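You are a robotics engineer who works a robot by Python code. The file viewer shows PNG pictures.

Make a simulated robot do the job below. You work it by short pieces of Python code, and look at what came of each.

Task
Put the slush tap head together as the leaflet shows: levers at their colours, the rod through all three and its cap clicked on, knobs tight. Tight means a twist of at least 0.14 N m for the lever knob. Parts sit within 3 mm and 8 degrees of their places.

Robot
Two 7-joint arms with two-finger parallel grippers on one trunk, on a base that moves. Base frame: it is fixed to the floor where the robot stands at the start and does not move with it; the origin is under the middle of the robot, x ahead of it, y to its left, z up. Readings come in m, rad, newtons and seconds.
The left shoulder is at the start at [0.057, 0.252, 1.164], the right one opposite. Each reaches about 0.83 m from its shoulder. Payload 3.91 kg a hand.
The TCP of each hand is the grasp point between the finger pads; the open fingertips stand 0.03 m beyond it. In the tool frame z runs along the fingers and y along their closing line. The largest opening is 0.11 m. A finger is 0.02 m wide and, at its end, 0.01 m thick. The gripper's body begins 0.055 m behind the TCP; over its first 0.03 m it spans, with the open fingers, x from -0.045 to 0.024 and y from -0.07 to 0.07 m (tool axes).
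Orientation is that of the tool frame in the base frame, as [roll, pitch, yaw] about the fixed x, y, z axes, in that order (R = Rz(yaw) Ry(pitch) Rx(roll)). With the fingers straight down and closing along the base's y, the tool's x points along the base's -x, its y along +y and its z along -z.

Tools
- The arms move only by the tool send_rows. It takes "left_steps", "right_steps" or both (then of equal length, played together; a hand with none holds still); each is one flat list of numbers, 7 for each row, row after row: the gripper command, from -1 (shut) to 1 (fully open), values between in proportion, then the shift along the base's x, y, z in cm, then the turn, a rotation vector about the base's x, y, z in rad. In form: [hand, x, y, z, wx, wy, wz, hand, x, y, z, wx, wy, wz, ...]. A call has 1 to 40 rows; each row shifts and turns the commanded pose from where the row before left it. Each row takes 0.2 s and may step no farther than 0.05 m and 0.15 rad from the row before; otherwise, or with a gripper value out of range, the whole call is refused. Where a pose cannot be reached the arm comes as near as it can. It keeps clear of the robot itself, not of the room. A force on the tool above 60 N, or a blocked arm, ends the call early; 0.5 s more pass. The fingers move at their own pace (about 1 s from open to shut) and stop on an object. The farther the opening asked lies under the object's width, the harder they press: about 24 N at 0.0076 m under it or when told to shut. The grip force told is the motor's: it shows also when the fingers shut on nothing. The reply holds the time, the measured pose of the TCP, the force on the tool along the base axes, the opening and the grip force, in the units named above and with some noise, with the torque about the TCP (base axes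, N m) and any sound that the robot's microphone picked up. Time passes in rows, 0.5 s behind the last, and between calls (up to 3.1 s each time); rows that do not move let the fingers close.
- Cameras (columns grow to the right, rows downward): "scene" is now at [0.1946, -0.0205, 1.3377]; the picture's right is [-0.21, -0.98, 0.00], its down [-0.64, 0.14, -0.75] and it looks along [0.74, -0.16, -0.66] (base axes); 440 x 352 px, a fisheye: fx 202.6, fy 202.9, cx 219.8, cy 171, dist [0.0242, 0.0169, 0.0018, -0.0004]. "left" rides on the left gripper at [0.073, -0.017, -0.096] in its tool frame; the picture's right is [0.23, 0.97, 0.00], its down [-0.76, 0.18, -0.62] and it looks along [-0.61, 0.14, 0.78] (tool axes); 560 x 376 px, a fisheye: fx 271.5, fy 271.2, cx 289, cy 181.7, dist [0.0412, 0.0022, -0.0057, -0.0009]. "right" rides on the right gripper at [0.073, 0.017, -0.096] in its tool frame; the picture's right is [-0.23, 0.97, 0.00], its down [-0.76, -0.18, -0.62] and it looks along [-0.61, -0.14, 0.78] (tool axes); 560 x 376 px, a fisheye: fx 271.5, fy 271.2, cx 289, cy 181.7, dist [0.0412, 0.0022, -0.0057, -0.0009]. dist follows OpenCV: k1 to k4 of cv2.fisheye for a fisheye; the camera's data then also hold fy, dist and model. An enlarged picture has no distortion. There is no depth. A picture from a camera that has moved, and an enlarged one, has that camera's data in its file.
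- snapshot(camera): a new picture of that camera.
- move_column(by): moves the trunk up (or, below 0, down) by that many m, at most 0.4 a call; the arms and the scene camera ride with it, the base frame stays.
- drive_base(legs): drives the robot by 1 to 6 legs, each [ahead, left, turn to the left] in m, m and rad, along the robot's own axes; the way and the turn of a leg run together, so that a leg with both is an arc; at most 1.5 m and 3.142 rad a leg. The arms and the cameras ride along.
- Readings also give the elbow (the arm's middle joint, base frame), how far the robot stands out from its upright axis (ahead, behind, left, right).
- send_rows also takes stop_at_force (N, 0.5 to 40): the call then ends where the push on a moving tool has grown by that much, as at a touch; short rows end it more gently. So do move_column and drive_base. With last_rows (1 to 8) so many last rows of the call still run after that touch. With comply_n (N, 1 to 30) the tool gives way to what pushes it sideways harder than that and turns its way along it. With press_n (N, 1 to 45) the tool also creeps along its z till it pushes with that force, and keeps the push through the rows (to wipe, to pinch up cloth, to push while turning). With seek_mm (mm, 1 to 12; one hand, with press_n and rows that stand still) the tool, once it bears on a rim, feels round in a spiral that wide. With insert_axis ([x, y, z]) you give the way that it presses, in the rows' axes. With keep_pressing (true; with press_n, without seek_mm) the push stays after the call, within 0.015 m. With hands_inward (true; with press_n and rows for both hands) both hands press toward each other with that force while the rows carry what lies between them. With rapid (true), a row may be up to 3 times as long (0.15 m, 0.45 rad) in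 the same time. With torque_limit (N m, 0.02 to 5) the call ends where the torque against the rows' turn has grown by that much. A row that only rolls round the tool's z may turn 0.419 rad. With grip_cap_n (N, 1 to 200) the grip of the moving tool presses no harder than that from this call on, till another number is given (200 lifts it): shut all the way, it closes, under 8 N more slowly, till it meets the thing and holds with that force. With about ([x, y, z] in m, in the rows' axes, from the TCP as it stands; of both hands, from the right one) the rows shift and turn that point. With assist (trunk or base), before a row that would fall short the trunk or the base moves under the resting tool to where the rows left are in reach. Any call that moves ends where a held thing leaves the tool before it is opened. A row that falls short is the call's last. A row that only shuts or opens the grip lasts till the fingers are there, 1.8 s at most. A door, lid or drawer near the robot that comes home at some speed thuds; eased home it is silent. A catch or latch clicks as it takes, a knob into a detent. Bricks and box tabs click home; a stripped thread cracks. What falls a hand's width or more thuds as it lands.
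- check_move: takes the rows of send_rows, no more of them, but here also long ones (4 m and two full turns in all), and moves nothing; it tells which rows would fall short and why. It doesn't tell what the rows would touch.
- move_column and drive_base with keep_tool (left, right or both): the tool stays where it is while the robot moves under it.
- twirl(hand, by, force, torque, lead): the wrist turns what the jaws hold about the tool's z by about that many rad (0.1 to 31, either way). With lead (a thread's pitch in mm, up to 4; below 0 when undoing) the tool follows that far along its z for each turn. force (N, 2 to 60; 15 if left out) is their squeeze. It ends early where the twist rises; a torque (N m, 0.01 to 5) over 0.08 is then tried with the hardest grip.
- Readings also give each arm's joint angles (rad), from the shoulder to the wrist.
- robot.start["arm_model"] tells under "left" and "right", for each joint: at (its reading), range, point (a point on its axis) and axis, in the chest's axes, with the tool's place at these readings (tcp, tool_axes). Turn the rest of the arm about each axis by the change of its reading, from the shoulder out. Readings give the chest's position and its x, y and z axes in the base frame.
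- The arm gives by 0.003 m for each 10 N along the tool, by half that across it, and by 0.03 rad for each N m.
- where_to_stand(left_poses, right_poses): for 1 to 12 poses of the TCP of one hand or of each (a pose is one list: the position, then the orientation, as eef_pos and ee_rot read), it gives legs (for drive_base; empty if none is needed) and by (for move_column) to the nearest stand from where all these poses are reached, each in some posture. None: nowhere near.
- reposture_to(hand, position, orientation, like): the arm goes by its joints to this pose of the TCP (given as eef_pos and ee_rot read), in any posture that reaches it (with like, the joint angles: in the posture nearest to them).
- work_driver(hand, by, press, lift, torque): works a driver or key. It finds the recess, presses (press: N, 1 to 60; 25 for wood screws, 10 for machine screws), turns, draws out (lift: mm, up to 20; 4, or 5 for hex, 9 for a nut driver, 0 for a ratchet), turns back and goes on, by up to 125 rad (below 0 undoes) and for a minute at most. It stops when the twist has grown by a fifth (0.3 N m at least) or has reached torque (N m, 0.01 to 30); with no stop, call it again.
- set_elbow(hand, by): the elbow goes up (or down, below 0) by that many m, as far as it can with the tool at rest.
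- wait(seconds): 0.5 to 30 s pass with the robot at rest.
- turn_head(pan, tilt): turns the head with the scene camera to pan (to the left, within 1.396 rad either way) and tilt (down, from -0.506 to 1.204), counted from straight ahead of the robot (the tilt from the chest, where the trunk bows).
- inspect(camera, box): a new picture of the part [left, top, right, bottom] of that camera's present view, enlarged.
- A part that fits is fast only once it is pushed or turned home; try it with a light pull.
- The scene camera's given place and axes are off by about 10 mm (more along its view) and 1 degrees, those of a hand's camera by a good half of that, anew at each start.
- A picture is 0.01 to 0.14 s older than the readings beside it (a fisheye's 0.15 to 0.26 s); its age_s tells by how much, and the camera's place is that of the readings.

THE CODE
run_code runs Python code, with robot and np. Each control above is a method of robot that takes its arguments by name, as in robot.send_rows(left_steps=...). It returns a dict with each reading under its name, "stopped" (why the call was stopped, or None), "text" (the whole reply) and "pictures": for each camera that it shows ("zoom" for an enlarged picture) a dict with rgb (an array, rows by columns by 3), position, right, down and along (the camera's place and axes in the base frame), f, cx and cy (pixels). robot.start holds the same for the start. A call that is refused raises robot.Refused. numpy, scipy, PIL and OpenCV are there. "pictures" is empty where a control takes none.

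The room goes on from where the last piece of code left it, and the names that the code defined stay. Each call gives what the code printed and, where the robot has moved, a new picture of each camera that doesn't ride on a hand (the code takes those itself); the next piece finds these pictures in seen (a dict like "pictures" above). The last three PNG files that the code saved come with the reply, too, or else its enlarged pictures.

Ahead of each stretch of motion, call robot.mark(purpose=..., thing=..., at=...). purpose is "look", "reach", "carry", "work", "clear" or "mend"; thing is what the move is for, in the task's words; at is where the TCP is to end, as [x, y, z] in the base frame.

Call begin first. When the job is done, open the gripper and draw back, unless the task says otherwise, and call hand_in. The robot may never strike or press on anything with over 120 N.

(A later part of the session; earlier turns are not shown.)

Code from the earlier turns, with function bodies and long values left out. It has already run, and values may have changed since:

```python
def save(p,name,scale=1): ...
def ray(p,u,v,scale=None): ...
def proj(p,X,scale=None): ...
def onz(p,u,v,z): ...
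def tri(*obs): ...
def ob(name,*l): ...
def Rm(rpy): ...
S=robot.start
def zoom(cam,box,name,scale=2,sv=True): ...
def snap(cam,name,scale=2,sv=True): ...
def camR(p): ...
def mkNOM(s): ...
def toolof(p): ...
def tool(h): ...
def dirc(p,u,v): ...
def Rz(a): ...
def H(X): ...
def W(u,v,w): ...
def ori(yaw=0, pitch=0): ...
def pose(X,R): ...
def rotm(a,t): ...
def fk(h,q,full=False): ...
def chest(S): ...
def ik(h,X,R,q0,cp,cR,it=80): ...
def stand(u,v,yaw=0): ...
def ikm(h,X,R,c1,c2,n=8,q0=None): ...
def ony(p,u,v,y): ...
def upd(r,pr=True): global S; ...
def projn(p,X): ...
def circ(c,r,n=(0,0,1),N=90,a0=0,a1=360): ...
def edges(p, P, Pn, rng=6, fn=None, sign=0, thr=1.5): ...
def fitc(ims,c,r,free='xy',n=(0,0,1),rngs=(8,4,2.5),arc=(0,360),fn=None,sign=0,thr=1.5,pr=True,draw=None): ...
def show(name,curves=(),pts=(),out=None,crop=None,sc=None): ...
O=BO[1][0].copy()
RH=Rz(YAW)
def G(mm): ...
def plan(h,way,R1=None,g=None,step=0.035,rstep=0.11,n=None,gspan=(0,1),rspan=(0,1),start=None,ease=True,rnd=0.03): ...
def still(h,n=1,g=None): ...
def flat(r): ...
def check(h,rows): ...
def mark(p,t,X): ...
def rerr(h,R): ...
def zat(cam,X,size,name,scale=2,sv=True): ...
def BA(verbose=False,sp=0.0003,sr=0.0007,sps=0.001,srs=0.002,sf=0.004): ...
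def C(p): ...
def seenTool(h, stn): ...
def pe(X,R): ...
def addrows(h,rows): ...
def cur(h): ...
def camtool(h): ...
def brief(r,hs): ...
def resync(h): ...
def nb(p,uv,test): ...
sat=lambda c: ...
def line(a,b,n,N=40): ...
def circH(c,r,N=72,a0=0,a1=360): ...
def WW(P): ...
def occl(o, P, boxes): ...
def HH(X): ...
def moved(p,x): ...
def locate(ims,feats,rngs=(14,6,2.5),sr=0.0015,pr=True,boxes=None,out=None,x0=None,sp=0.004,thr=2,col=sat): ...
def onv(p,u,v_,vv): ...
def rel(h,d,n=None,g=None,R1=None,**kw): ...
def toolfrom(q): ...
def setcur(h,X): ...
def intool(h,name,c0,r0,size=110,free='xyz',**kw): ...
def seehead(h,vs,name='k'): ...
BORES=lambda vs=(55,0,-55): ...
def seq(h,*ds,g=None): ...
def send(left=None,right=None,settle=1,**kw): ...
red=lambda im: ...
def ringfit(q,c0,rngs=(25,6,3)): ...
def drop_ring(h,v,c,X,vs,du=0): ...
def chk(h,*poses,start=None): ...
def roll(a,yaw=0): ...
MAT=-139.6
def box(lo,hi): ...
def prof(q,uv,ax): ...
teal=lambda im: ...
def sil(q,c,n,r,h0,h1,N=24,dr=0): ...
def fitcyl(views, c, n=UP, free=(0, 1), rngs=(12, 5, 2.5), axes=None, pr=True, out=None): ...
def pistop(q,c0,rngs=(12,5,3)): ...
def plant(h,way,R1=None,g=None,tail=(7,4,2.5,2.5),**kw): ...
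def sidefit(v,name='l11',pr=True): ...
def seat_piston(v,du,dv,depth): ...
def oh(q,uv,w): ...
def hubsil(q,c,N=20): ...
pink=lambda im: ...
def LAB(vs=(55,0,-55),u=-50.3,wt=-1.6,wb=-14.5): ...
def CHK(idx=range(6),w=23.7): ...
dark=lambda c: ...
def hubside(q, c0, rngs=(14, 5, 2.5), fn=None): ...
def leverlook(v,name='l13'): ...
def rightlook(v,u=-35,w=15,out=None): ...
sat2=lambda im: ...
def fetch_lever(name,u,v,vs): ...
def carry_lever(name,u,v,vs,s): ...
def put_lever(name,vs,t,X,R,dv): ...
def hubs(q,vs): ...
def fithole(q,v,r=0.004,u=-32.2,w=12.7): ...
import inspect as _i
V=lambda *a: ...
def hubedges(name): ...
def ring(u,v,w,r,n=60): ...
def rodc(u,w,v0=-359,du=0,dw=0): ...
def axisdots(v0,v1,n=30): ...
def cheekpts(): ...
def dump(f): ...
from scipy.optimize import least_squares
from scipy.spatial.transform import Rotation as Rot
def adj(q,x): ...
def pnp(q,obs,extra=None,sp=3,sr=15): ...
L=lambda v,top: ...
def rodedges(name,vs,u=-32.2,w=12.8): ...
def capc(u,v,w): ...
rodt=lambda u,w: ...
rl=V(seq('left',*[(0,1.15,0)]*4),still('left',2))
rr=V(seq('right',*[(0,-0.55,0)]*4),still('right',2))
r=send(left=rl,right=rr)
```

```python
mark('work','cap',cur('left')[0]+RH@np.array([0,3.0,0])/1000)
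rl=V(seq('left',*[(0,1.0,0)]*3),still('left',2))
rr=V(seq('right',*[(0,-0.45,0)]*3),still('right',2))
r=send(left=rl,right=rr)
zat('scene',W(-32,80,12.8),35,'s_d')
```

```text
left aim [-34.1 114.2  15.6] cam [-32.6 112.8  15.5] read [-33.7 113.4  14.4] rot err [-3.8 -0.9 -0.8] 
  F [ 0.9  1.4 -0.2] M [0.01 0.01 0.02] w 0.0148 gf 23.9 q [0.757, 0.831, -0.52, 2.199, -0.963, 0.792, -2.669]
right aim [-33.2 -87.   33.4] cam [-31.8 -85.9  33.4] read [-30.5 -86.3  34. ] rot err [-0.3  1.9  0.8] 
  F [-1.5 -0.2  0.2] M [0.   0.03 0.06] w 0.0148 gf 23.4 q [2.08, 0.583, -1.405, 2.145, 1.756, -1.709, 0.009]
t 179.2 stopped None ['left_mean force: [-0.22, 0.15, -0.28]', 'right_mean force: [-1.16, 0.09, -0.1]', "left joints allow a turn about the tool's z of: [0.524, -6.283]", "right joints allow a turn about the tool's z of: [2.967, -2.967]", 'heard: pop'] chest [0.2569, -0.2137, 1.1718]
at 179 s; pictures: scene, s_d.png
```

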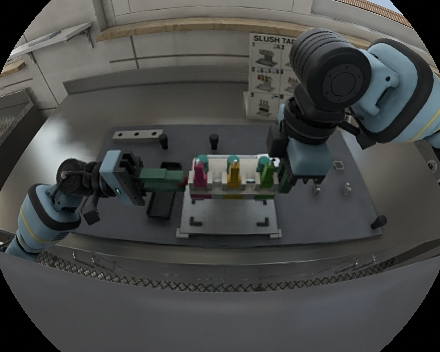

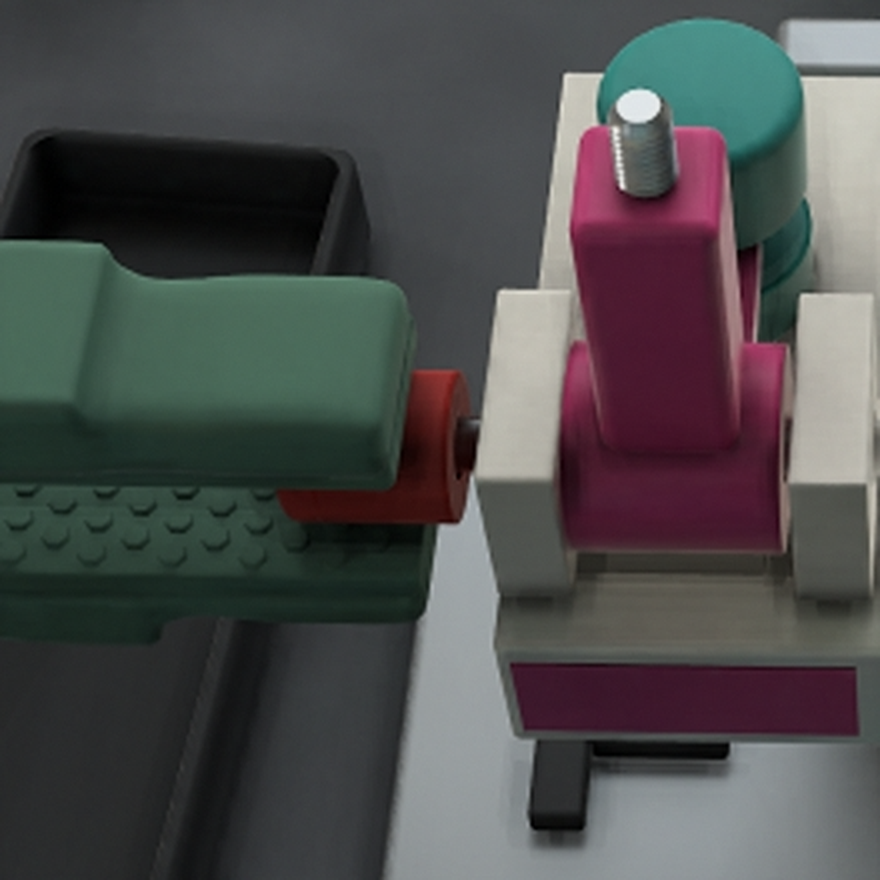

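```python
mark('mend','cap',cur('left')[0]+RH@np.array([0,11,0])/1000)
r=send(left=V(seq('left',(0,2.5,0),(0,4,0),(0,3.5,0),(0,1.5,0)),still('left',1)))
zat('scene',W(-32,84,12.8),35,'s_d')
zat('left',W(-32,80,12.8),55,'l_e')
```

```text
left aim [-34.1 125.7  15.6] cam [-33.2 124.1  15.3] read [-34.1 124.1  15.3] rot err [-2.4 -0.7 -2.4] 
  F [-0.6 -0.5  0. ] M [-0.   -0.01 -0.01] w 0.0148 gf 24.0 q [0.731, 0.852, -0.482, 2.196, -0.927, 0.817, -2.693]
t 180.5 stopped None ['left_mean force: [-0.16, -0.25, -0.19]', 'right_mean force: [-1.86, -0.19, -0.29]', "left joints allow a turn about the tool's z of: [0.524, -6.283]"] chest [0.2569, -0.2138, 1.1718]
at 181 s; pictures: scene, s_d.png, l_e.png
```

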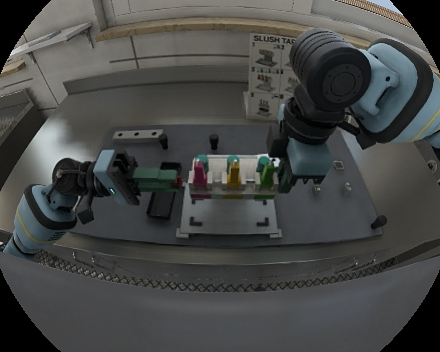

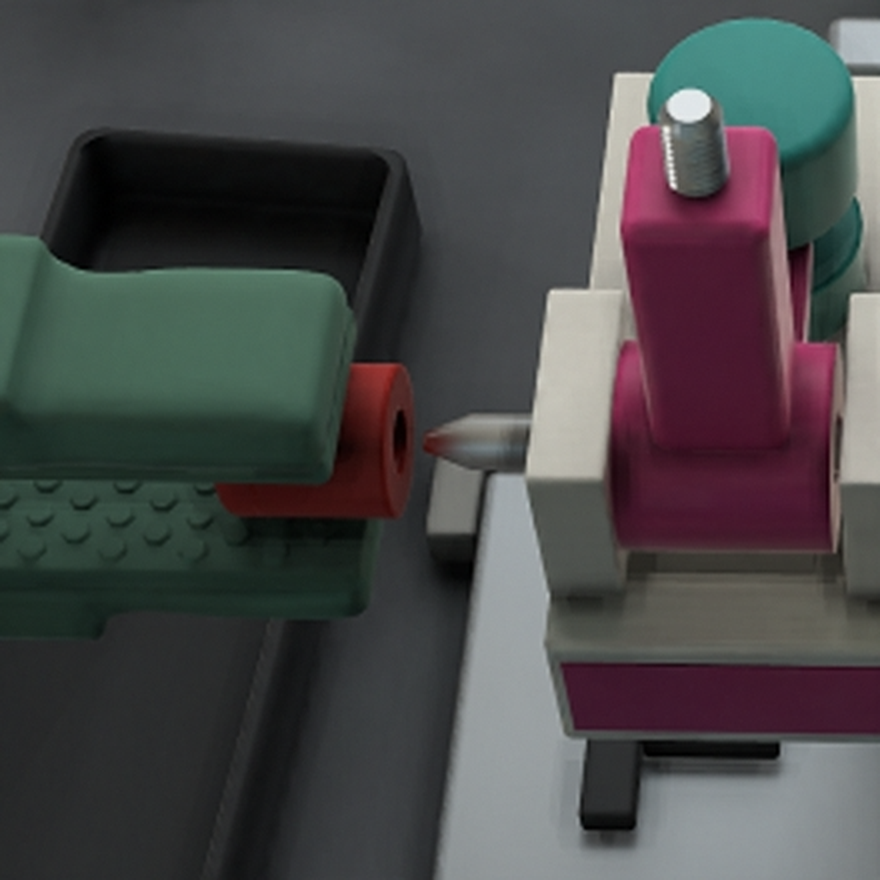

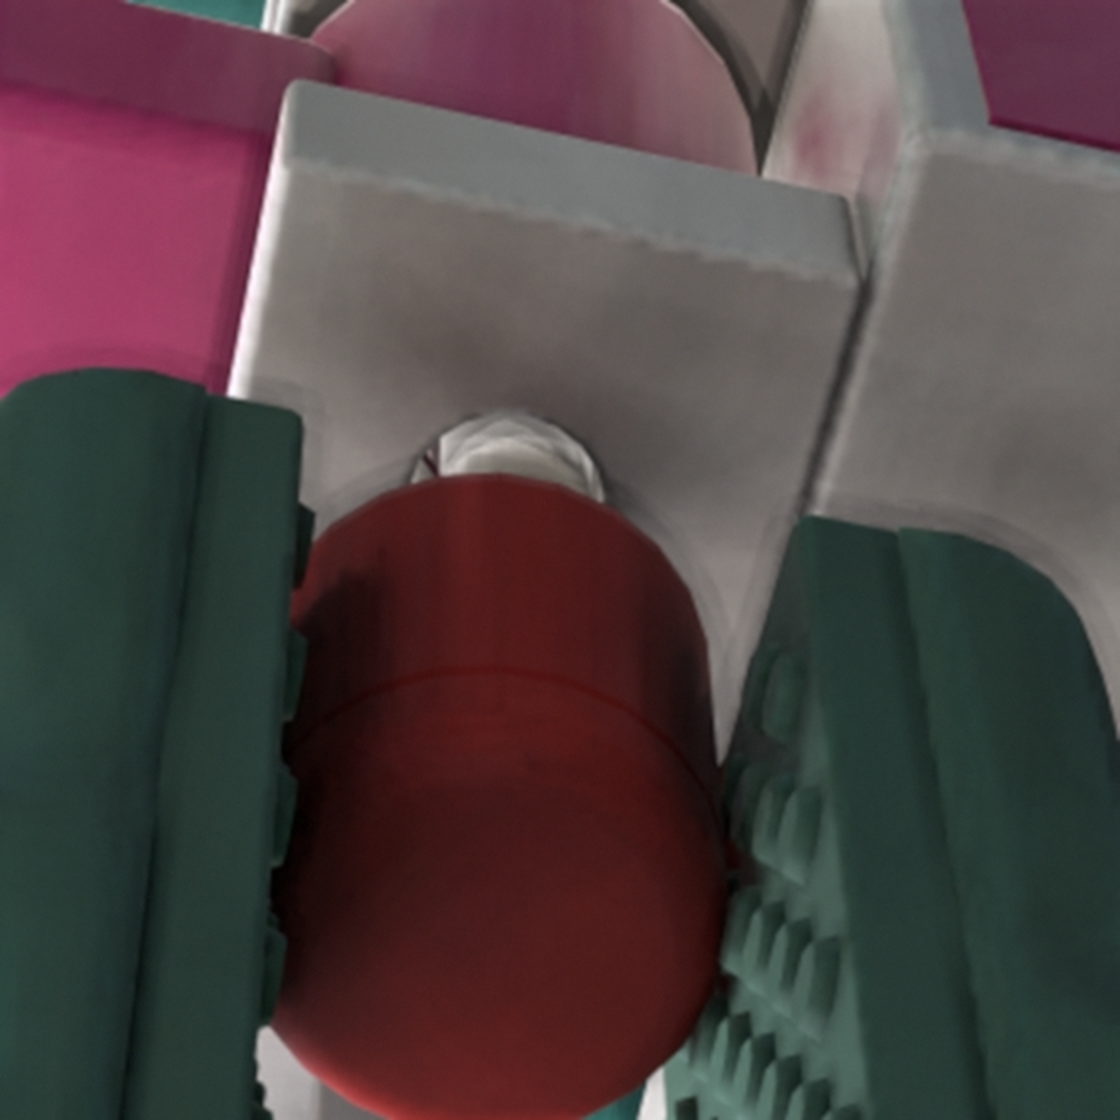

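```python
mark('mend','cap',cur('left')[0]+RH@np.array([0,-21.4,0])/1000)
rl=V(seq('left',(0,-2,0),(0,-3,0),(0,-3,0),(0,-2.8,0),(0,-2.2,0),*[(0,-1.2,0)]*7),still('left',2))
rr=V(still('right',4),seq('right',*[(0,0.6,0)]*8),still('right',2))
r=send(left=rl,right=rr,stop_at_force=28)
zat('scene',W(-32,80,12.8),35,'s_d')
```

```text
left aim [-34.1 104.3  15.6] cam [-32.5 107.7  15.6] read [-33.4 108.5  14.4] rot err [-0.8 -2.4  2.2] 
  F [-0.5 16.7 -0.3] M [ 0.01  0.01 -0.03] w 0.0148 gf 23.4 q [0.768, 0.819, -0.534, 2.201, -0.988, 0.782, -2.649]
right aim [-33.2 -82.2  33.4] cam [-30.5 -84.7  32.1] read [-31.1 -87.6  31.8] rot err [-12.9   0.   -2.6] 
  F [ -0.7 -12.8  -0.5] M [-0.23 -0.01  0.03] w 0.0148 gf 23.7 q [2.082, 0.576, -1.408, 2.143, 1.752, -1.719, 0.017]
t 183.7 stopped None ['left_mean force: [-2.12, 16.59, -0.46]', 'right_mean force: [1.29, -13.28, 0.11]', "left joints allow a turn about the tool's z of: [0.524, -6.283]", "right joints allow a turn about the tool's z of: [2.967, -2.967]", 'heard: snap'] chest [0.257, -0.2134, 1.1718]
at 184 s; pictures: scene, s_d.png
```

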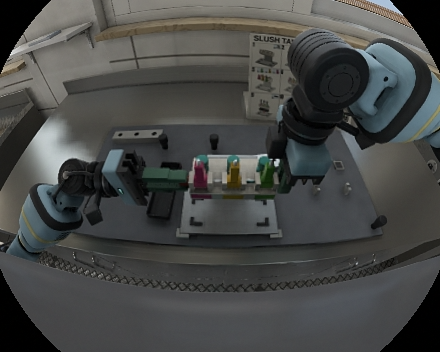

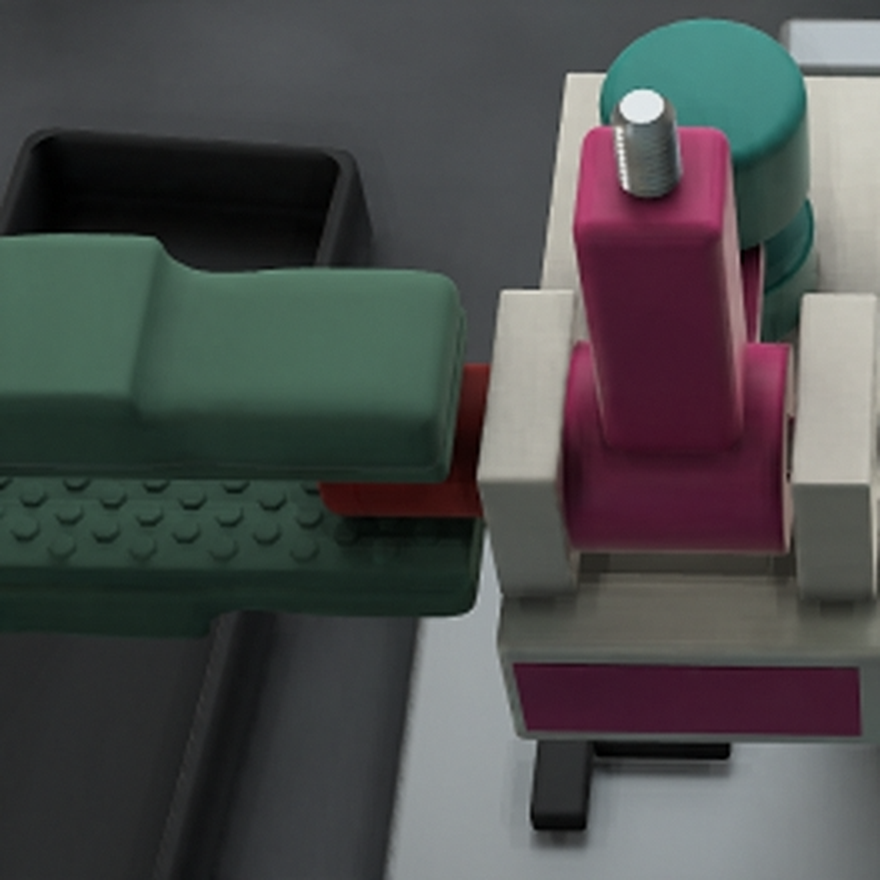

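```python
mark('work','cap',cur('left')[0]+RH@np.array([0,7,0])/1000)
rl=V(seq('left',*[(0,1.25,0)]*5),still('left',2))
rr=V(seq('right',*[(0,-0.7,0)]*5),still('right',2))
r=send(left=rl,right=rr)
def fv(r,h): 
    k=[k for k in r if k.startswith(h+'_mean')]
    return (RH.T@np.array(r[k[0]]))[1]
print(fv(r,'left'),fv(r,'right'))
```

```text
left aim [-34.1 110.5  15.6] cam [-33.8 108.9  14.6] read [-34.2 108.6  14.8] rot err [-1.4  0.3  0.4] 
  F [ 0.4 -2.1  0.4] M [0.04 0.01 0.11] w 0.0148 gf 23.8 q [0.763, 0.82, -0.529, 2.201, -0.984, 0.785, -2.655]
right aim [-33.2 -85.7  33.4] cam [-31.8 -85.1  31.8] read [-30.7 -85.7  31.6] rot err [-1.5  0.8  1.3] 
  F [-0.   2.6 -0.6] M [-0.02  0.    0.04] w 0.0148 gf 23.8 q [2.079, 0.579, -1.405, 2.147, 1.752, -1.71, 0.014]
t 185.4 stopped None ['left_mean force: [0.55, -2.22, 0.39]', 'right_mean force: [-0.31, 2.05, -0.56]', "left joints allow a turn about the tool's z of: [0.524, -6.283]", "right joints allow a turn about the tool's z of: [2.967, -2.967]"] chest [0.2571, -0.2138, 1.1718]
-2.2634827861362434 2.0705994587562704
at 185 s; pictures: scene
```

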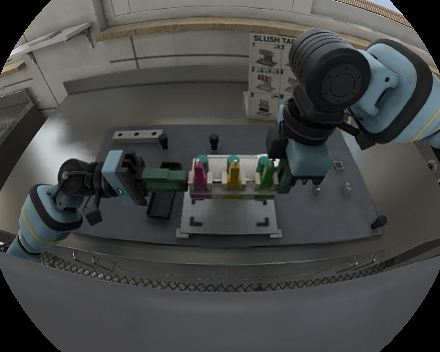

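```python
KN={'A':(189,189.6),'B':(186.7,41.2),'C':(-75.4,-389.1)}
for k,(u,v) in KN.items():
    zat('scene',W(u,v,-115),30,'s_k'+k,sv=False)
    show(C('s_k'+k),[circ(W(u,v,MAT),0.008),circ(W(u,v,-100),0.012),circ(W(u,v,-92.3),0.006)],[],'o'+k)
print(MAT)
```

```text
-139.6
at 185 s; pictures: oA.png, oB.png, oC.png
```

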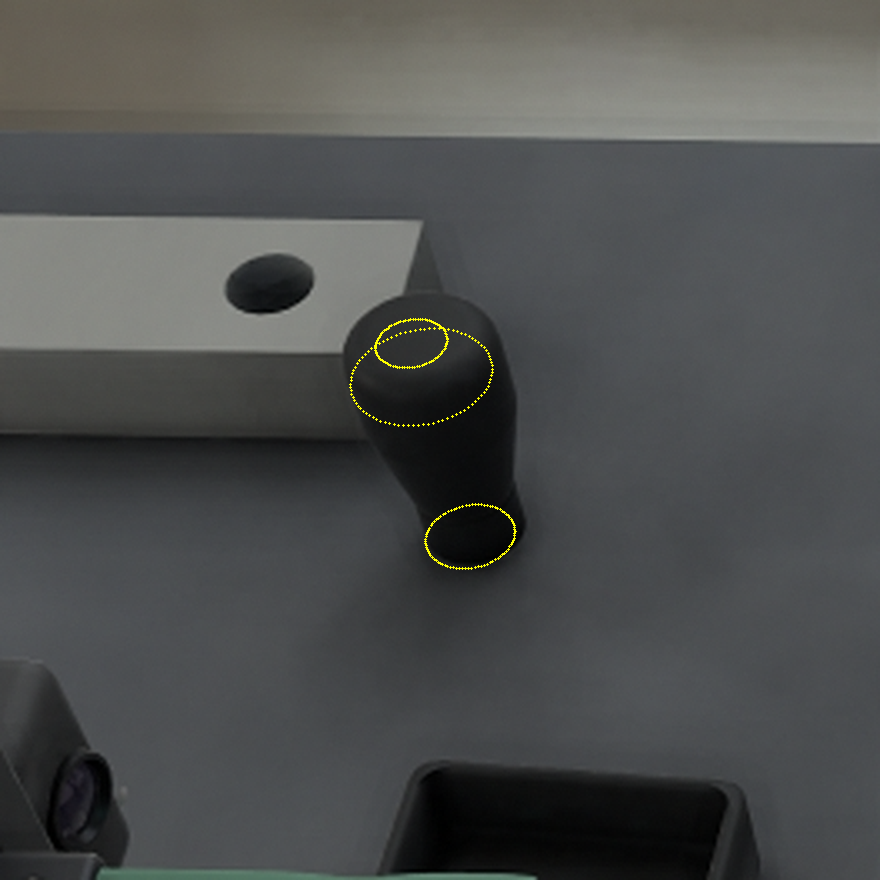

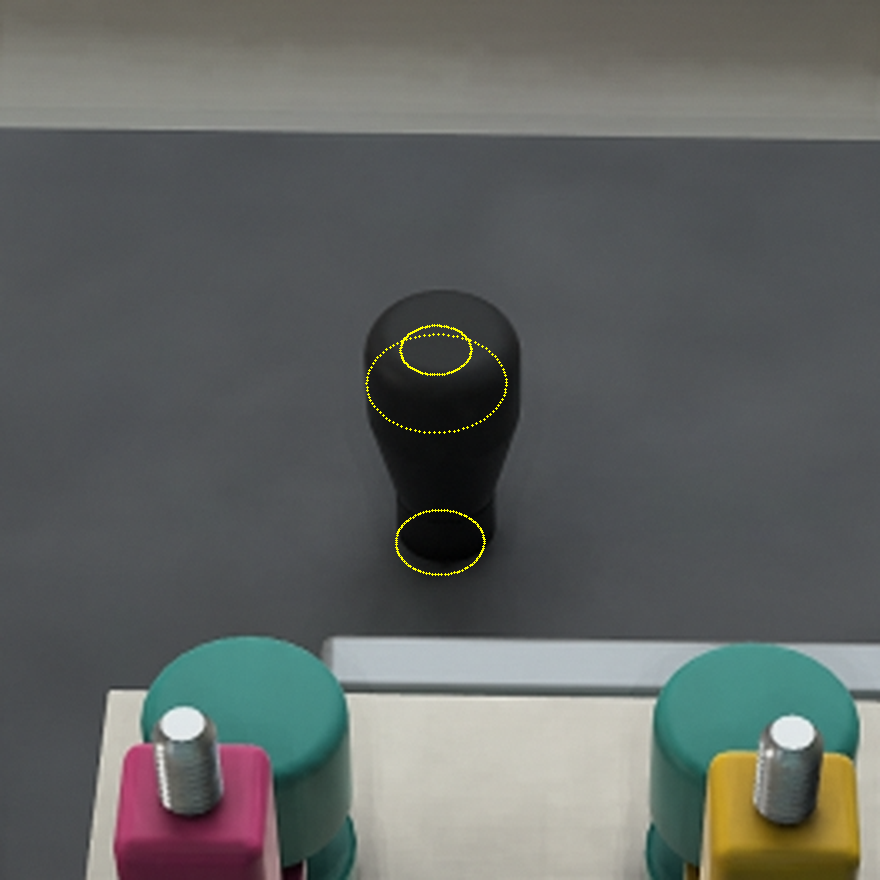

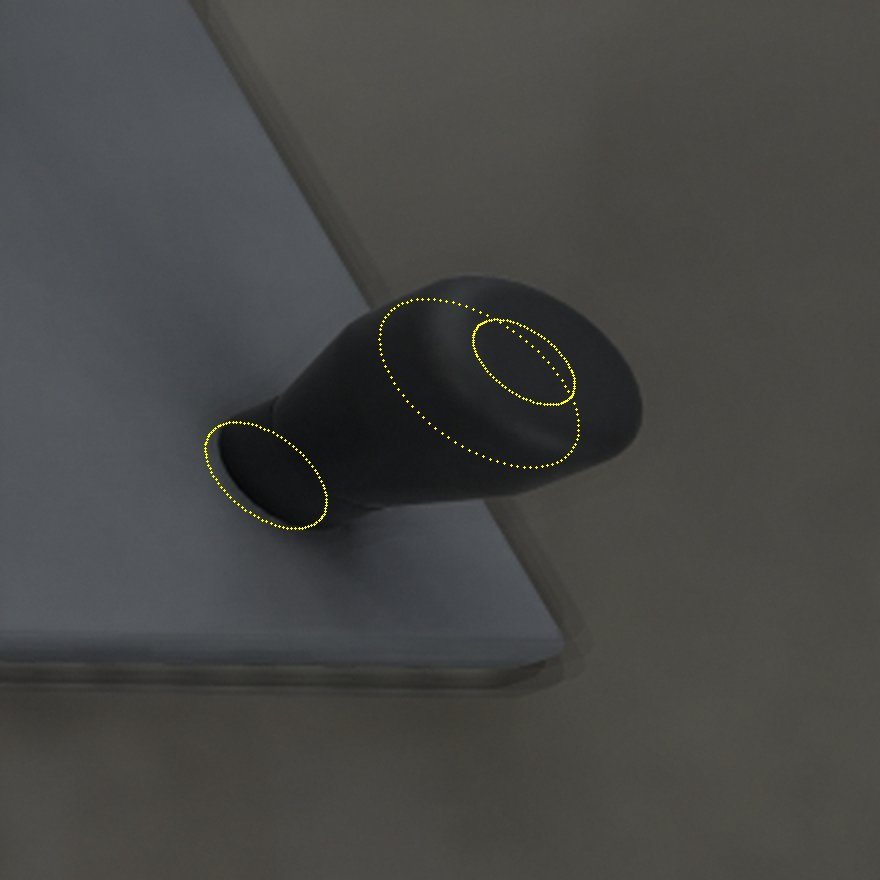

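```python
import cv2
from scipy.ndimage import map_coordinates, gaussian_filter1d, gaussian_filter
def kprof(p):
    r0,h0,r1,h1,ht,rc=p
    hs=[0,h0]; rs=[r0,r0]
    for s in np.linspace(0.1,1,10):
        hs.append(h0+(h1-h0)*s); rs.append(r0+(r1-r0)*(s*0.55+0.45*np.sin(s*np.pi/2)))
    for a in np.linspace(0,np.pi/2,8):
        hs.append(ht-rc+rc*np.sin(a)); rs.append(r1-rc+rc*np.cos(a))
    return np.array(rs),np.array(hs)
KP=np.array([8.7,8,13,33,49.5,6.])
def projm(q,P):
    d=np.asarray(P)-np.array(q['position']); z=d@np.array(q['along'])
    return np.c_[(d@np.array(q['right']))/z*q['f']+q['cx'],(d@np.array(q['down']))/z*q['f']+q['cy']]
def kaxes(ax):
    ax=np.array(ax,float); ax/=np.linalg.norm(ax); e1=np.cross([0,1,0],ax); e1/=np.linalg.norm(e1); return ax,e1,np.cross(ax,e1)
def ksil(q,c,p=None,ax=(0,0,1),S=4):
    rs,hs=kprof(KP if p is None else p); ax,e1,e2=kaxes(ax)
    hh,ww=q['rgb'].shape[:2]; m=np.zeros((hh*S,ww*S),np.uint8); a=np.linspace(0,2*np.pi,72)
    prev=None
    for r_,h_ in zip(rs,hs):
        P=np.array(c)+h_*ax+r_*(np.cos(a)[:,None]*e1+np.sin(a)[:,None]*e2)
        uv=projm(q,O+P@RH.T/1000); uv=np.round((uv+0.5)*S-0.5).astype(np.int32)
        cv2.fillConvexPoly(m,cv2.convexHull(uv if prev is None else np.vstack([prev,uv])),255); prev=uv
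    cs,_=cv2.findContours(m,cv2.RETR_EXTERNAL,cv2.CHAIN_APPROX_NONE); c_=max(cs,key=len)[:,0,:].astype(float)
    c_=gaussian_filter1d(c_,6,axis=0,mode='wrap'); t_=np.roll(c_,-4,0)-np.roll(c_,4,0); t_/=np.linalg.norm(t_,axis=1)[:,None]+1e-9
    n_=np.c_[-t_[:,1],t_[:,0]]
    if ((c_-c_.mean(0))*n_).sum()<0: n_=-n_
    k=max(1,len(c_)//160)
    return ((c_+0.5)/S-0.5)[::k],n_[::k]
def kedges(q,c,p,ax,rng,thr=1.2,ok=None):
    pts,n_=ksil(q,c,p,ax); im=gaussian_filter(np.asarray(q['rgb']).astype(float).mean(2),0.8); hh,ww=im.shape
    s=np.arange(-rng,rng+0.01,0.25); out=[]
    rgb=np.asarray(q['rgb']).astype(float); gm=gaussian_filter(rgb[...,1]-rgb[...,0],1.5)
    for a,b in zip(pts,n_):
        P=a+s[:,None]*b
        if P.min()<2 or P[:,0].max()>ww-3 or P[:,1].max()>hh-3: continue
        if map_coordinates(gm,[P[:,1],P[:,0]],order=1).max()>8 and ok is None: continue
        g=np.gradient(map_coordinates(im,[P[:,1],P[:,0]],order=1))*4; i=g.argmax()
        if g[i]>thr and 0<i<len(s)-1: out.append(P[i])
    return np.array(out)
def kdist(q,uv,c,p,ax):
    rs,hs=kprof(p); ax,e1,e2=kaxes(ax)
    D=(np.array(q['along'])+((uv[:,0]-q['cx'])/q['f'])[:,None]*np.array(q['right'])+((uv[:,1]-q['cy'])/q['f'])[:,None]*np.array(q['down']))@RH
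    D/=np.linalg.norm(D,axis=1)[:,None]; o=(np.array(q['position'])-O)@RH*1000-np.array(c)
    t0=D@(25*ax-o); T=t0[:,None]+np.linspace(-45,45,361)[None]
    P=o+T[...,None]*D[:,None]; h=P@ax; rr=np.hypot(P@e1,P@e2)
    A=np.c_[np.r_[0,rs,0],np.r_[0,hs,hs[-1]]]; best=np.full(h.shape,1e9)
    for a,b in zip(A[:-1],A[1:]):
        d=b-a; L=d@d+1e-12; s=np.clip(((rr-a[0])*d[0]+(h-a[1])*d[1])/L,0,1)
        best=np.minimum(best,np.hypot(rr-a[0]-s*d[0],h-a[1]-s*d[1]))
    ins=(h>0)&(h<hs[-1])&(rr<np.interp(h,hs+np.arange(len(hs))*1e-6,rs))
    return np.where(ins,-best,best).min(1)
def kdraw(q,c,out,ax=(0,0,1),e=None):
    im=cv2.resize(np.asarray(q['rgb']).astype(np.uint8),None,fx=2,fy=2,interpolation=cv2.INTER_CUBIC)
    im=(255*(im/255.)**0.7).astype(np.uint8)
    for a in ksil(q,c,None,ax)[0]: cv2.circle(im,tuple(np.round(a*2+0.5).astype(int)),1,(255,255,0),-1)
    if e is not None:
        for a in e: cv2.circle(im,tuple(np.round(a*2+0.5).astype(int)),1,(255,0,0),-1)
    from PIL import Image; Image.fromarray(im).save(out+'.png')
qs_={k:C('s_k'+k) for k in KN}
print(proj(qs_['A'],W(189,189,-115)),projm(qs_['A'],[W(189,189,-115)]))
x=np.r_[KP,[v for k in 'ABC' for v in KN[k]]]; x[6:]+=np.array([2,-1,3,-1,1,-1])
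for rng in (9,5,3,2):
    E={k:kedges(qs_[k],(x[6+2*i],x[7+2*i],MAT),x[:6],(0,0,1),rng) for i,k in enumerate('ABC')}
    f=lambda x: np.concatenate([kdist(qs_[k],E[k],(x[6+2*i],x[7+2*i],MAT),x[:6],(0,0,1)) for i,k in enumerate('ABC')])
    s=least_squares(f,x,loss='soft_l1',f_scale=0.15,diff_step=None,x_scale=1,max_nfev=12); x=s.x
    print(np.round(x,2),len(s.fun),np.median(np.abs(s.fun)))
KP=x[:6].copy()
for i,k in enumerate('ABC'):
    KN[k]=(x[6+2*i],x[7+2*i]); kdraw(qs_[k],(*KN[k],MAT),'o'+k,e=E[k])
```

```text
[444.1952 439.2732] [[221.8476 219.3866]]
[   8.9    11.84   13.36   31.89   48.74    6.08  190.9   189.02  190.59
   40.35  -74.8  -392.18] 502 0.0666201004960767
[   8.94   12.02   13.35   31.72   48.46    5.68  190.91  189.02  190.64
   40.35  -74.79 -392.25] 507 0.06651729376274725
[   8.94   11.98   13.36   31.76   48.46    5.75  190.95  189.03  190.67
   40.35  -74.77 -392.28] 506 0.07094816156797588
[   8.92   11.96   13.35   31.73   48.44    5.65  190.87  189.01  190.64
   40.36  -74.78 -392.25] 509 0.06474425542182871
at 185 s; pictures: oA.png, oB.png, oC.png
```

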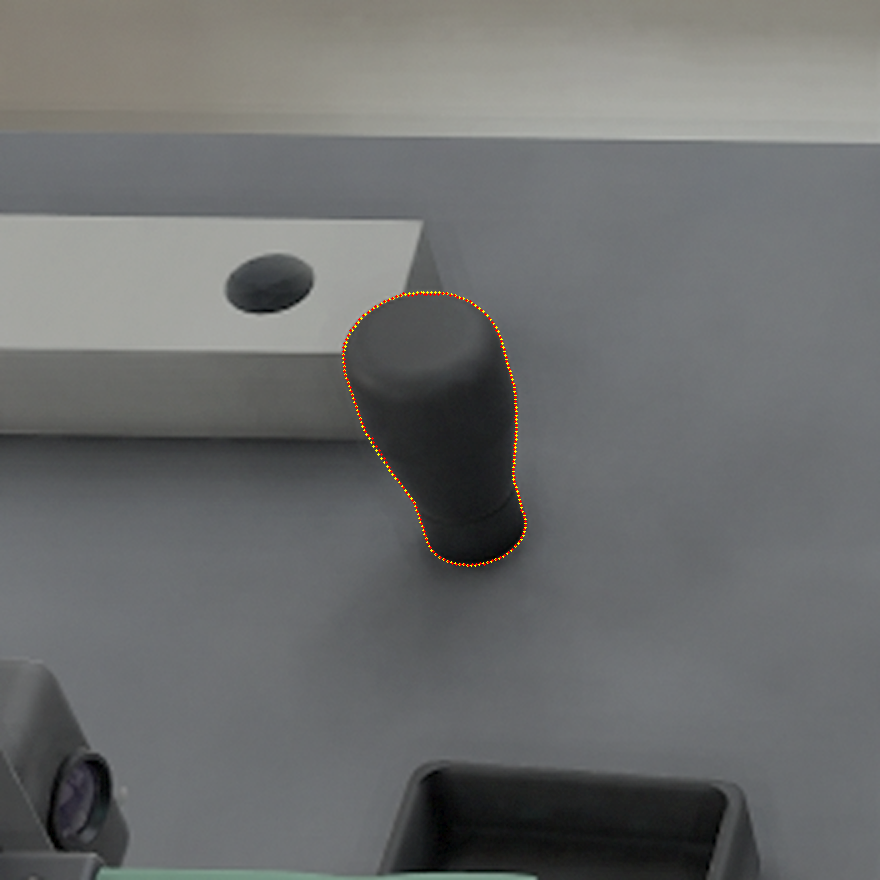

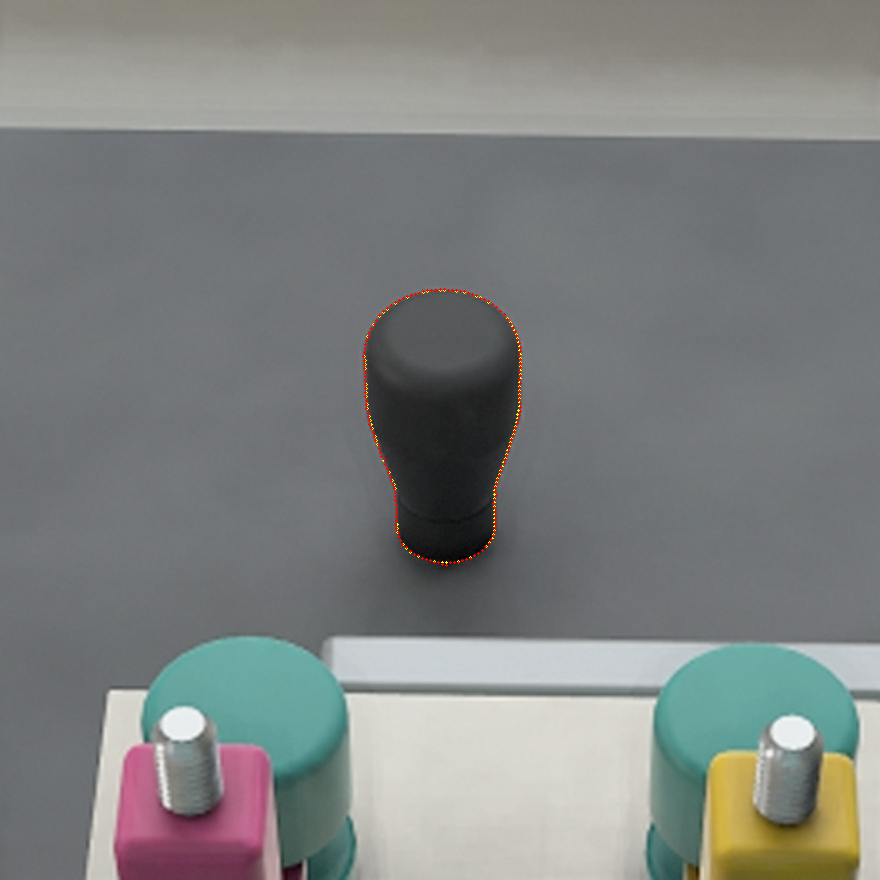

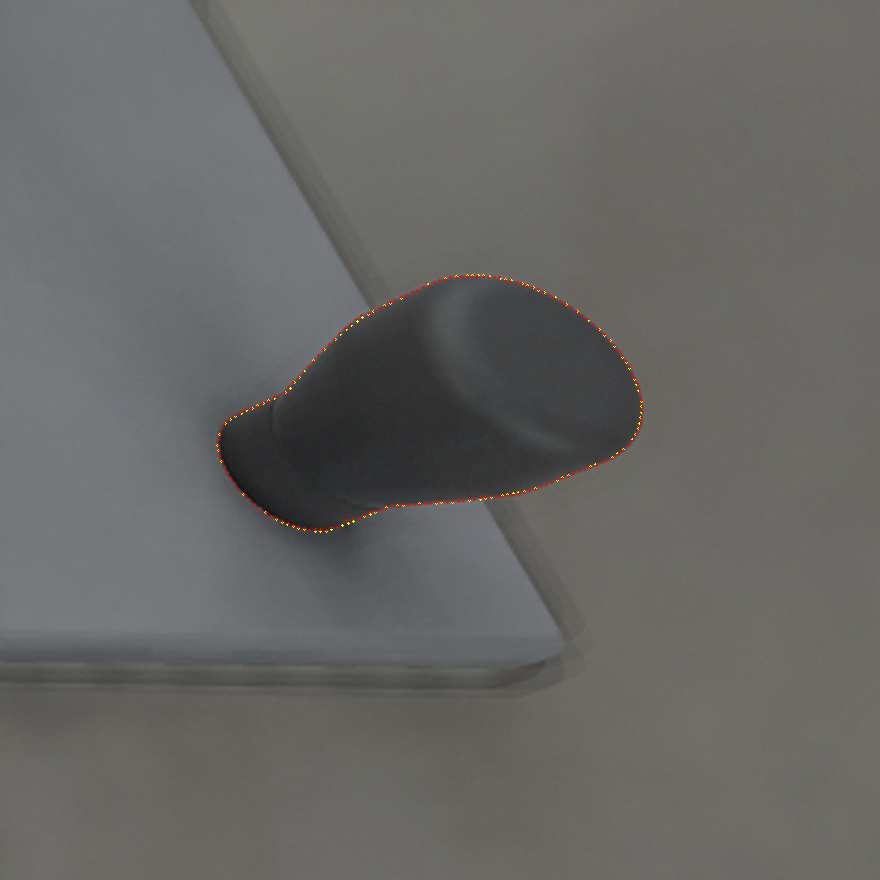

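```python
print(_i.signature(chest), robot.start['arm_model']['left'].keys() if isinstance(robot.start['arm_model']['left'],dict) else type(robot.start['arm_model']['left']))
cp_,cR_=np.array(r['chest position']),np.array(r['chest axes']).T
try: print(chest(S))
except Exception as e: print(e)
print(cp_,cR_)
am=robot.start['arm_model']
for h in am: 
    try: print(h,[j['range'] for j in am[h]['joints']])
    except Exception as e: print(am[h])
def track(h,q,poses,n=12):
    X0,R0=poses[0]; out=[]
    for X1,R1 in poses[1:]:
        rv=Rot.from_matrix(R1@R0.T).as_rotvec()
        for s in np.linspace(0,1,n+1)[1:]:
            res=ik(h,X0+(X1-X0)*s,Rot.from_rotvec(rv*s).as_matrix()@R0,q,cp_,cR_)
            q=res[0]
        out.append((np.round(q,2).tolist(),[np.round(a,4) if np.ndim(a)==0 else None for a in res[1:]])); X0,R0=X1,R1
    return out
for o in track('right',np.array(r['right_joint angles']),[cur('right'),(W(-74.8,-392.3,-40),ori(90)),(W(-74.8,-392.3,-84.6),ori(90)),(W(-32,-55,121),ori(170)),(W(-32,-55,121),ori(250))]): print(o)
for o in track('left',np.array(r['left_joint angles']),[cur('left'),(W(-32,160,14),cur('left')[1]),(W(190.9,189,-30),ori(0)),(W(190.9,189,-84.6),ori(0)),(W(-32,55,121),ori(0))]): print(o)
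```

```text
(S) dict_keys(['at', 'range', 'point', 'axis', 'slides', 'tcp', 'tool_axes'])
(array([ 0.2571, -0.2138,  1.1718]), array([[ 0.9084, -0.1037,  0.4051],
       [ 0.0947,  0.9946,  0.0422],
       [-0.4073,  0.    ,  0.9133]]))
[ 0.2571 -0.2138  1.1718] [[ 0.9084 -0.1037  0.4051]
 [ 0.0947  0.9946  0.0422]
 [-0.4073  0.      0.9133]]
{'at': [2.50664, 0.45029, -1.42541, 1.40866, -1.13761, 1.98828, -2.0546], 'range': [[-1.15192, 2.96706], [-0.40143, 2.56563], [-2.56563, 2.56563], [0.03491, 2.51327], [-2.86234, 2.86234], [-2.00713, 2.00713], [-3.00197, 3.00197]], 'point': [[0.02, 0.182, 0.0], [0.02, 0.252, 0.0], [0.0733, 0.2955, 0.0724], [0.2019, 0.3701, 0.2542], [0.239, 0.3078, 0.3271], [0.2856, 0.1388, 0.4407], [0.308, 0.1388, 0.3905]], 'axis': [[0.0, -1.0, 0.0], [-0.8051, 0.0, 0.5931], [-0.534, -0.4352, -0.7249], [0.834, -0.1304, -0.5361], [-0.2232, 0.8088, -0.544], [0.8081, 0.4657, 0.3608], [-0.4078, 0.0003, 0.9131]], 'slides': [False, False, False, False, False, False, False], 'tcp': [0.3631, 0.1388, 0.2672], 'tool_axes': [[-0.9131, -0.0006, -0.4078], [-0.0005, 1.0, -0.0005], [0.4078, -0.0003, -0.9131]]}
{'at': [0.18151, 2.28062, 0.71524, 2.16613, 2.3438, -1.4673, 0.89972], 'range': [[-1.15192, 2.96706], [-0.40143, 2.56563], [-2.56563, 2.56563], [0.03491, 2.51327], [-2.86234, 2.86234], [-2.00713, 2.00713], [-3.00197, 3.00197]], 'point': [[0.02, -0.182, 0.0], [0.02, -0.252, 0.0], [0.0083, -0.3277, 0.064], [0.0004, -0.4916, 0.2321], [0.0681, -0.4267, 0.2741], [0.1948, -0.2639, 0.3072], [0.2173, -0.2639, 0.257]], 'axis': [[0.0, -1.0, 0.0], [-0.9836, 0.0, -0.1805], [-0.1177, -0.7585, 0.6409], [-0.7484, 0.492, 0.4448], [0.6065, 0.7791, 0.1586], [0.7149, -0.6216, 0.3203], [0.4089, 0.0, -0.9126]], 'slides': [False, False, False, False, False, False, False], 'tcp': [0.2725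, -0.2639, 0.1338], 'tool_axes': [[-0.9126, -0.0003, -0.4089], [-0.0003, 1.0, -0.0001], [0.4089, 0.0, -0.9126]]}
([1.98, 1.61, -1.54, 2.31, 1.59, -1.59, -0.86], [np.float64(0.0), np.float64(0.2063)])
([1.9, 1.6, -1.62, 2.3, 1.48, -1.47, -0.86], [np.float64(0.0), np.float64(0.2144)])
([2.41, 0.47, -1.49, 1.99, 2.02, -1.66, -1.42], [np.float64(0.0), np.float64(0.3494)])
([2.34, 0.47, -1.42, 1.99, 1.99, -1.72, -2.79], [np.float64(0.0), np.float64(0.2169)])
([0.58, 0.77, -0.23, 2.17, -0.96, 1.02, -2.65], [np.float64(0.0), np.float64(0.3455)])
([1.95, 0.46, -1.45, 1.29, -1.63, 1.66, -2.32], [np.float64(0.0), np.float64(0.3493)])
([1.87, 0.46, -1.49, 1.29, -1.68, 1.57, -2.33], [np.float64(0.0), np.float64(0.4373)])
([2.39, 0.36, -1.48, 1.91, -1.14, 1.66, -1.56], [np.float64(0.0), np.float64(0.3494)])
at 185 s; pictures: none, as the robot has not moved
```

```python
XA=W(*KN['A'],-50); XC=W(*KN['C'],-50)
mark('clear','cap and rod',W(-33,135,16))
r=send(left=still('left',1,G(27)),right=still('right',1,G(27)),settle=0)
zat('scene',W(-35,0,12),110,'s_c')
Xl0=H(cur('left')[0]); Xr0=H(cur('right')[0])
rl=plant('left',[W(Xl0[0],150,Xl0[2]),W(70,192,40),W(*KN['A'],20),XA],R1=ori(90),g=G(42),gspan=(0.3,0.7),rspan=(0.13,0.8),rnd=0.03)
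rr=plant('right',[W(Xr0[0],-125,Xr0[2]+8),W(-65,-340,40),W(*KN['C'],0),XC],R1=ori(130),g=G(42),gspan=(0.3,0.7),rspan=(0.2,0.8),rnd=0.03,n=len(rl)-4)
print(len(rl),len(rr))
print(np.round([H(p) for p in np.cumsum(rl[:,1:4],0)/100+cur('left')[0]],0)[:10], np.round(np.cumsum(np.linalg.norm(rl[:,4:],axis=1)),2))
print(np.round([H(p) for p in np.cumsum(rr[:,1:4],0)/100+cur('right')[0]],0)[:6], np.round(np.cumsum(np.linalg.norm(rr[:,4:],axis=1)),2))
check('left',rl); check('right',rr)
```

```text
left aim [-34.1 110.5  15.6] cam [-34.7 108.4  15.9] read [-34.9 111.   15. ] rot err [-1.2  1.3  1.6] 
  F [-0.  -0.2 -0.7] M [ 0.01  0.02 -0.02] w 0.027 gf 0.1 q [0.757, 0.824, -0.524, 2.204, -0.981, 0.787, -2.656]
right aim [-33.2 -85.7  33.4] cam [-32.2 -87.   33.1] read [-32.  -86.   34.9] rot err [-2.8  2.1  0.4] 
  F [-0.3  0.  -0.6] M [-0.01  0.05  0.03] w 0.0265 gf 0.1 q [2.08, 0.583, -1.403, 2.147, 1.756, -1.712, 0.012]
t 186.3 stopped None ['left_mean force: [0.06, -0.56, 0.04]', 'right_mean force: [-0.28, 0.92, -0.3]', "left joints allow a turn about the tool's z of: [0.524, -6.283]", "right joints allow a turn about the tool's z of: [2.967, -2.967]"] chest [0.2571, -0.2138, 1.1718]
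35 35
[[-34. 114.  16.]
 [-34. 122.  16.]
 [-34. 133.  16.]
 [-31. 143.  16.]
 [-24. 151.  18.]
 [-15. 157.  20.]
 [ -5. 162.  22.]
 [  4. 166.  25.]
 [ 14. 170.  27.]
 [ 24. 174.  29.]] [0.   0.   0.   0.   0.03 0.14 0.25 0.35 0.46 0.57 0.67 0.78 0.89 1.
 1.1  1.21 1.32 1.42 1.53 1.64 1.75 1.85 1.96 2.07 2.09 2.09 2.09 2.09
 2.09 2.09 2.09 2.09 2.09 2.09 2.09]
[[ -33.  -90.   34.]
 [ -33.  -99.   36.]
 [ -33. -111.   38.]
 [ -34. -122.   40.]
 [ -35. -134.   41.]
 [ -36. -146.   41.]] [0.   0.   0.   0.   0.   0.   0.01 0.05 0.09 0.13 0.17 0.21 0.25 0.29
 0.33 0.37 0.41 0.45 0.49 0.53 0.56 0.6  0.64 0.68 0.69 0.69 0.69 0.69
 0.69 0.69 0.69 0.69 0.69 0.69 0.69]
every row is in reach
every row is in reach
at 186 s; pictures: scene, s_c.png
```

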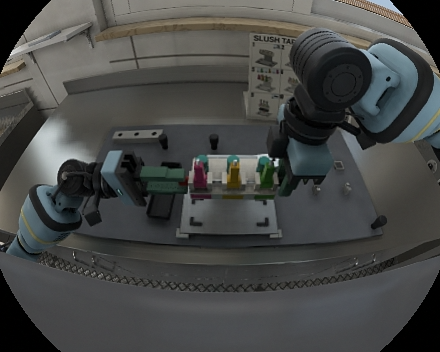

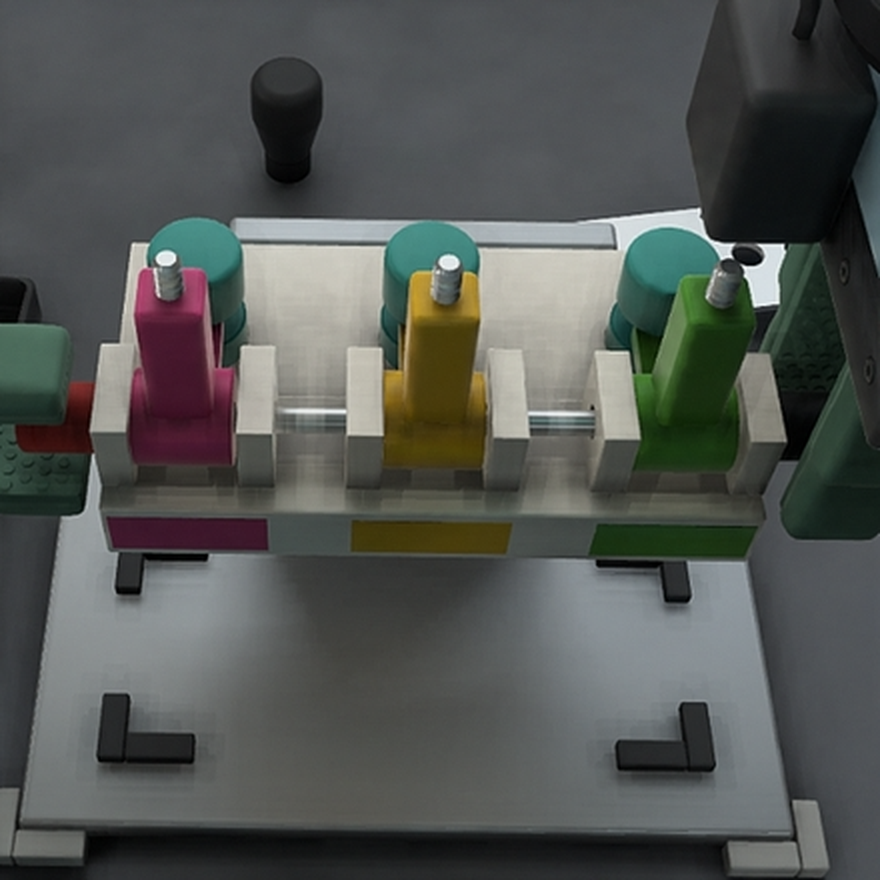

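```python
rl=plant('left',[W(Xl0[0],155,Xl0[2]),W(70,192,40),W(*KN['A'],20),XA],R1=ori(90),g=G(42),gspan=(0.3,0.7),rspan=(0.14,0.9),rnd=0.03,rstep=0.135)
rr=plant('right',[W(Xr0[0],-125,Xr0[2]+8),W(-65,-340,40),W(*KN['C'],0),XC],R1=ori(130),g=G(42),gspan=(0.3,0.7),rspan=(0.2,0.8),rnd=0.03,n=len(rl)-4)
print(len(rl),np.round([H(p) for p in np.cumsum(rl[:,1:4],0)/100+cur('left')[0]],0)[:6], np.round(np.cumsum(np.linalg.norm(rl[:,4:],axis=1)),2)[:6])
mark('reach','lever knobs',XA)
r=send(left=rl,right=rr,settle=2)
def kfit(qs,c,free=(0,1),ax=(0,0,1),rngs=(16,7,3),out=None,tilt=False,thr=1.0):
    c=np.array(c,float); ax=np.array(ax,float)
    for rng in rngs:
        E=[kedges(q,c,KP,ax,rng,thr) for q in qs]
        def un(x):
            cc=c.copy(); cc[list(free)]+=x[:len(free)]
            return cc,(ax+np.r_[x[-2:]/50,0] if tilt else ax)
        f=lambda x: np.concatenate([kdist(q,e,un(x)[0],KP,un(x)[1]) for q,e in zip(qs,E) if len(e)])
        s=least_squares(f,np.zeros(len(free)+2*tilt),loss='soft_l1',f_scale=0.1,max_nfev=10,diff_step=None); c,ax=un(s.x)
    print('knob',np.round(c,2),'ax',np.round(ax*1000,0),'n',[len(e) for e in E],'med',round(np.median(np.abs(s.fun)),3))
    if out:
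        for i,(q,e) in enumerate(zip(qs,E)): kdraw(q,c,out+str(i),ax,e)
    return c,ax
zat('left',W(*KN['A'],-112),80,'l_k',sv=False); zat('right',W(*KN['C'],-112),80,'r_k',sv=False)
cA,_=kfit([C('l_k')],(*KN['A'],MAT+1.0),rngs=(25,10,3),out='oa')
cC,_=kfit([C('r_k')],(*KN['C'],MAT),rngs=(25,10,3),out='oc')
zat('scene',W(-35,0,30),110,'s_c')
```

```text
27 [[-34. 116.  16.]
 [-34. 127.  16.]
 [-33. 142.  16.]
 [-25. 154.  18.]
 [-13. 162.  21.]
 [  1. 168.  24.]] [0.   0.   0.   0.02 0.15 0.28]
left aim [190.9 189.  -50. ] cam [190.9 187.3 -50.8] read [191.5 187.  -50. ] rot err [-3.6 -0.3  1.1] 
  F [ 0.4  0.2 -0.2] M [-0.02 -0.04  0.02] w 0.0419 gf 0.0 q [1.834, 0.442, -1.316, 1.285, -1.759, 1.707, -0.761]
right aim [ -74.8 -392.2  -50. ] cam [ -75.  -391.1  -51.3] read [ -73.6 -391.6  -49.3] rot err [-3.4  0.1 -1. ] 
  F [-0.1  1.2 -0.1] M [-0.03 -0.05 -0.04] w 0.0423 gf 0.0 q [1.765, 1.604, -1.367, 2.3, 1.56, -1.552, -1.567]
t 192.2 stopped None ['left_mean force: [0.54, -0.21, 0.05]', 'right_mean force: [0.29, -0.26, -0.11]', "left joints allow a turn about the tool's z of: [2.094, -3.84]", "right joints allow a turn about the tool's z of: [4.538, -1.396]"] chest [0.257, -0.2138, 1.172]
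knob [ 189.73  189.91 -138.6 ] ax [   0.    0. 1000.] n [151] med 0.038
knob [ -74.38 -388.74 -139.6 ] ax [   0.    0. 1000.] n [138] med 0.08
at 192 s; pictures: scene, oa0.png, oc0.png, s_c.png
```

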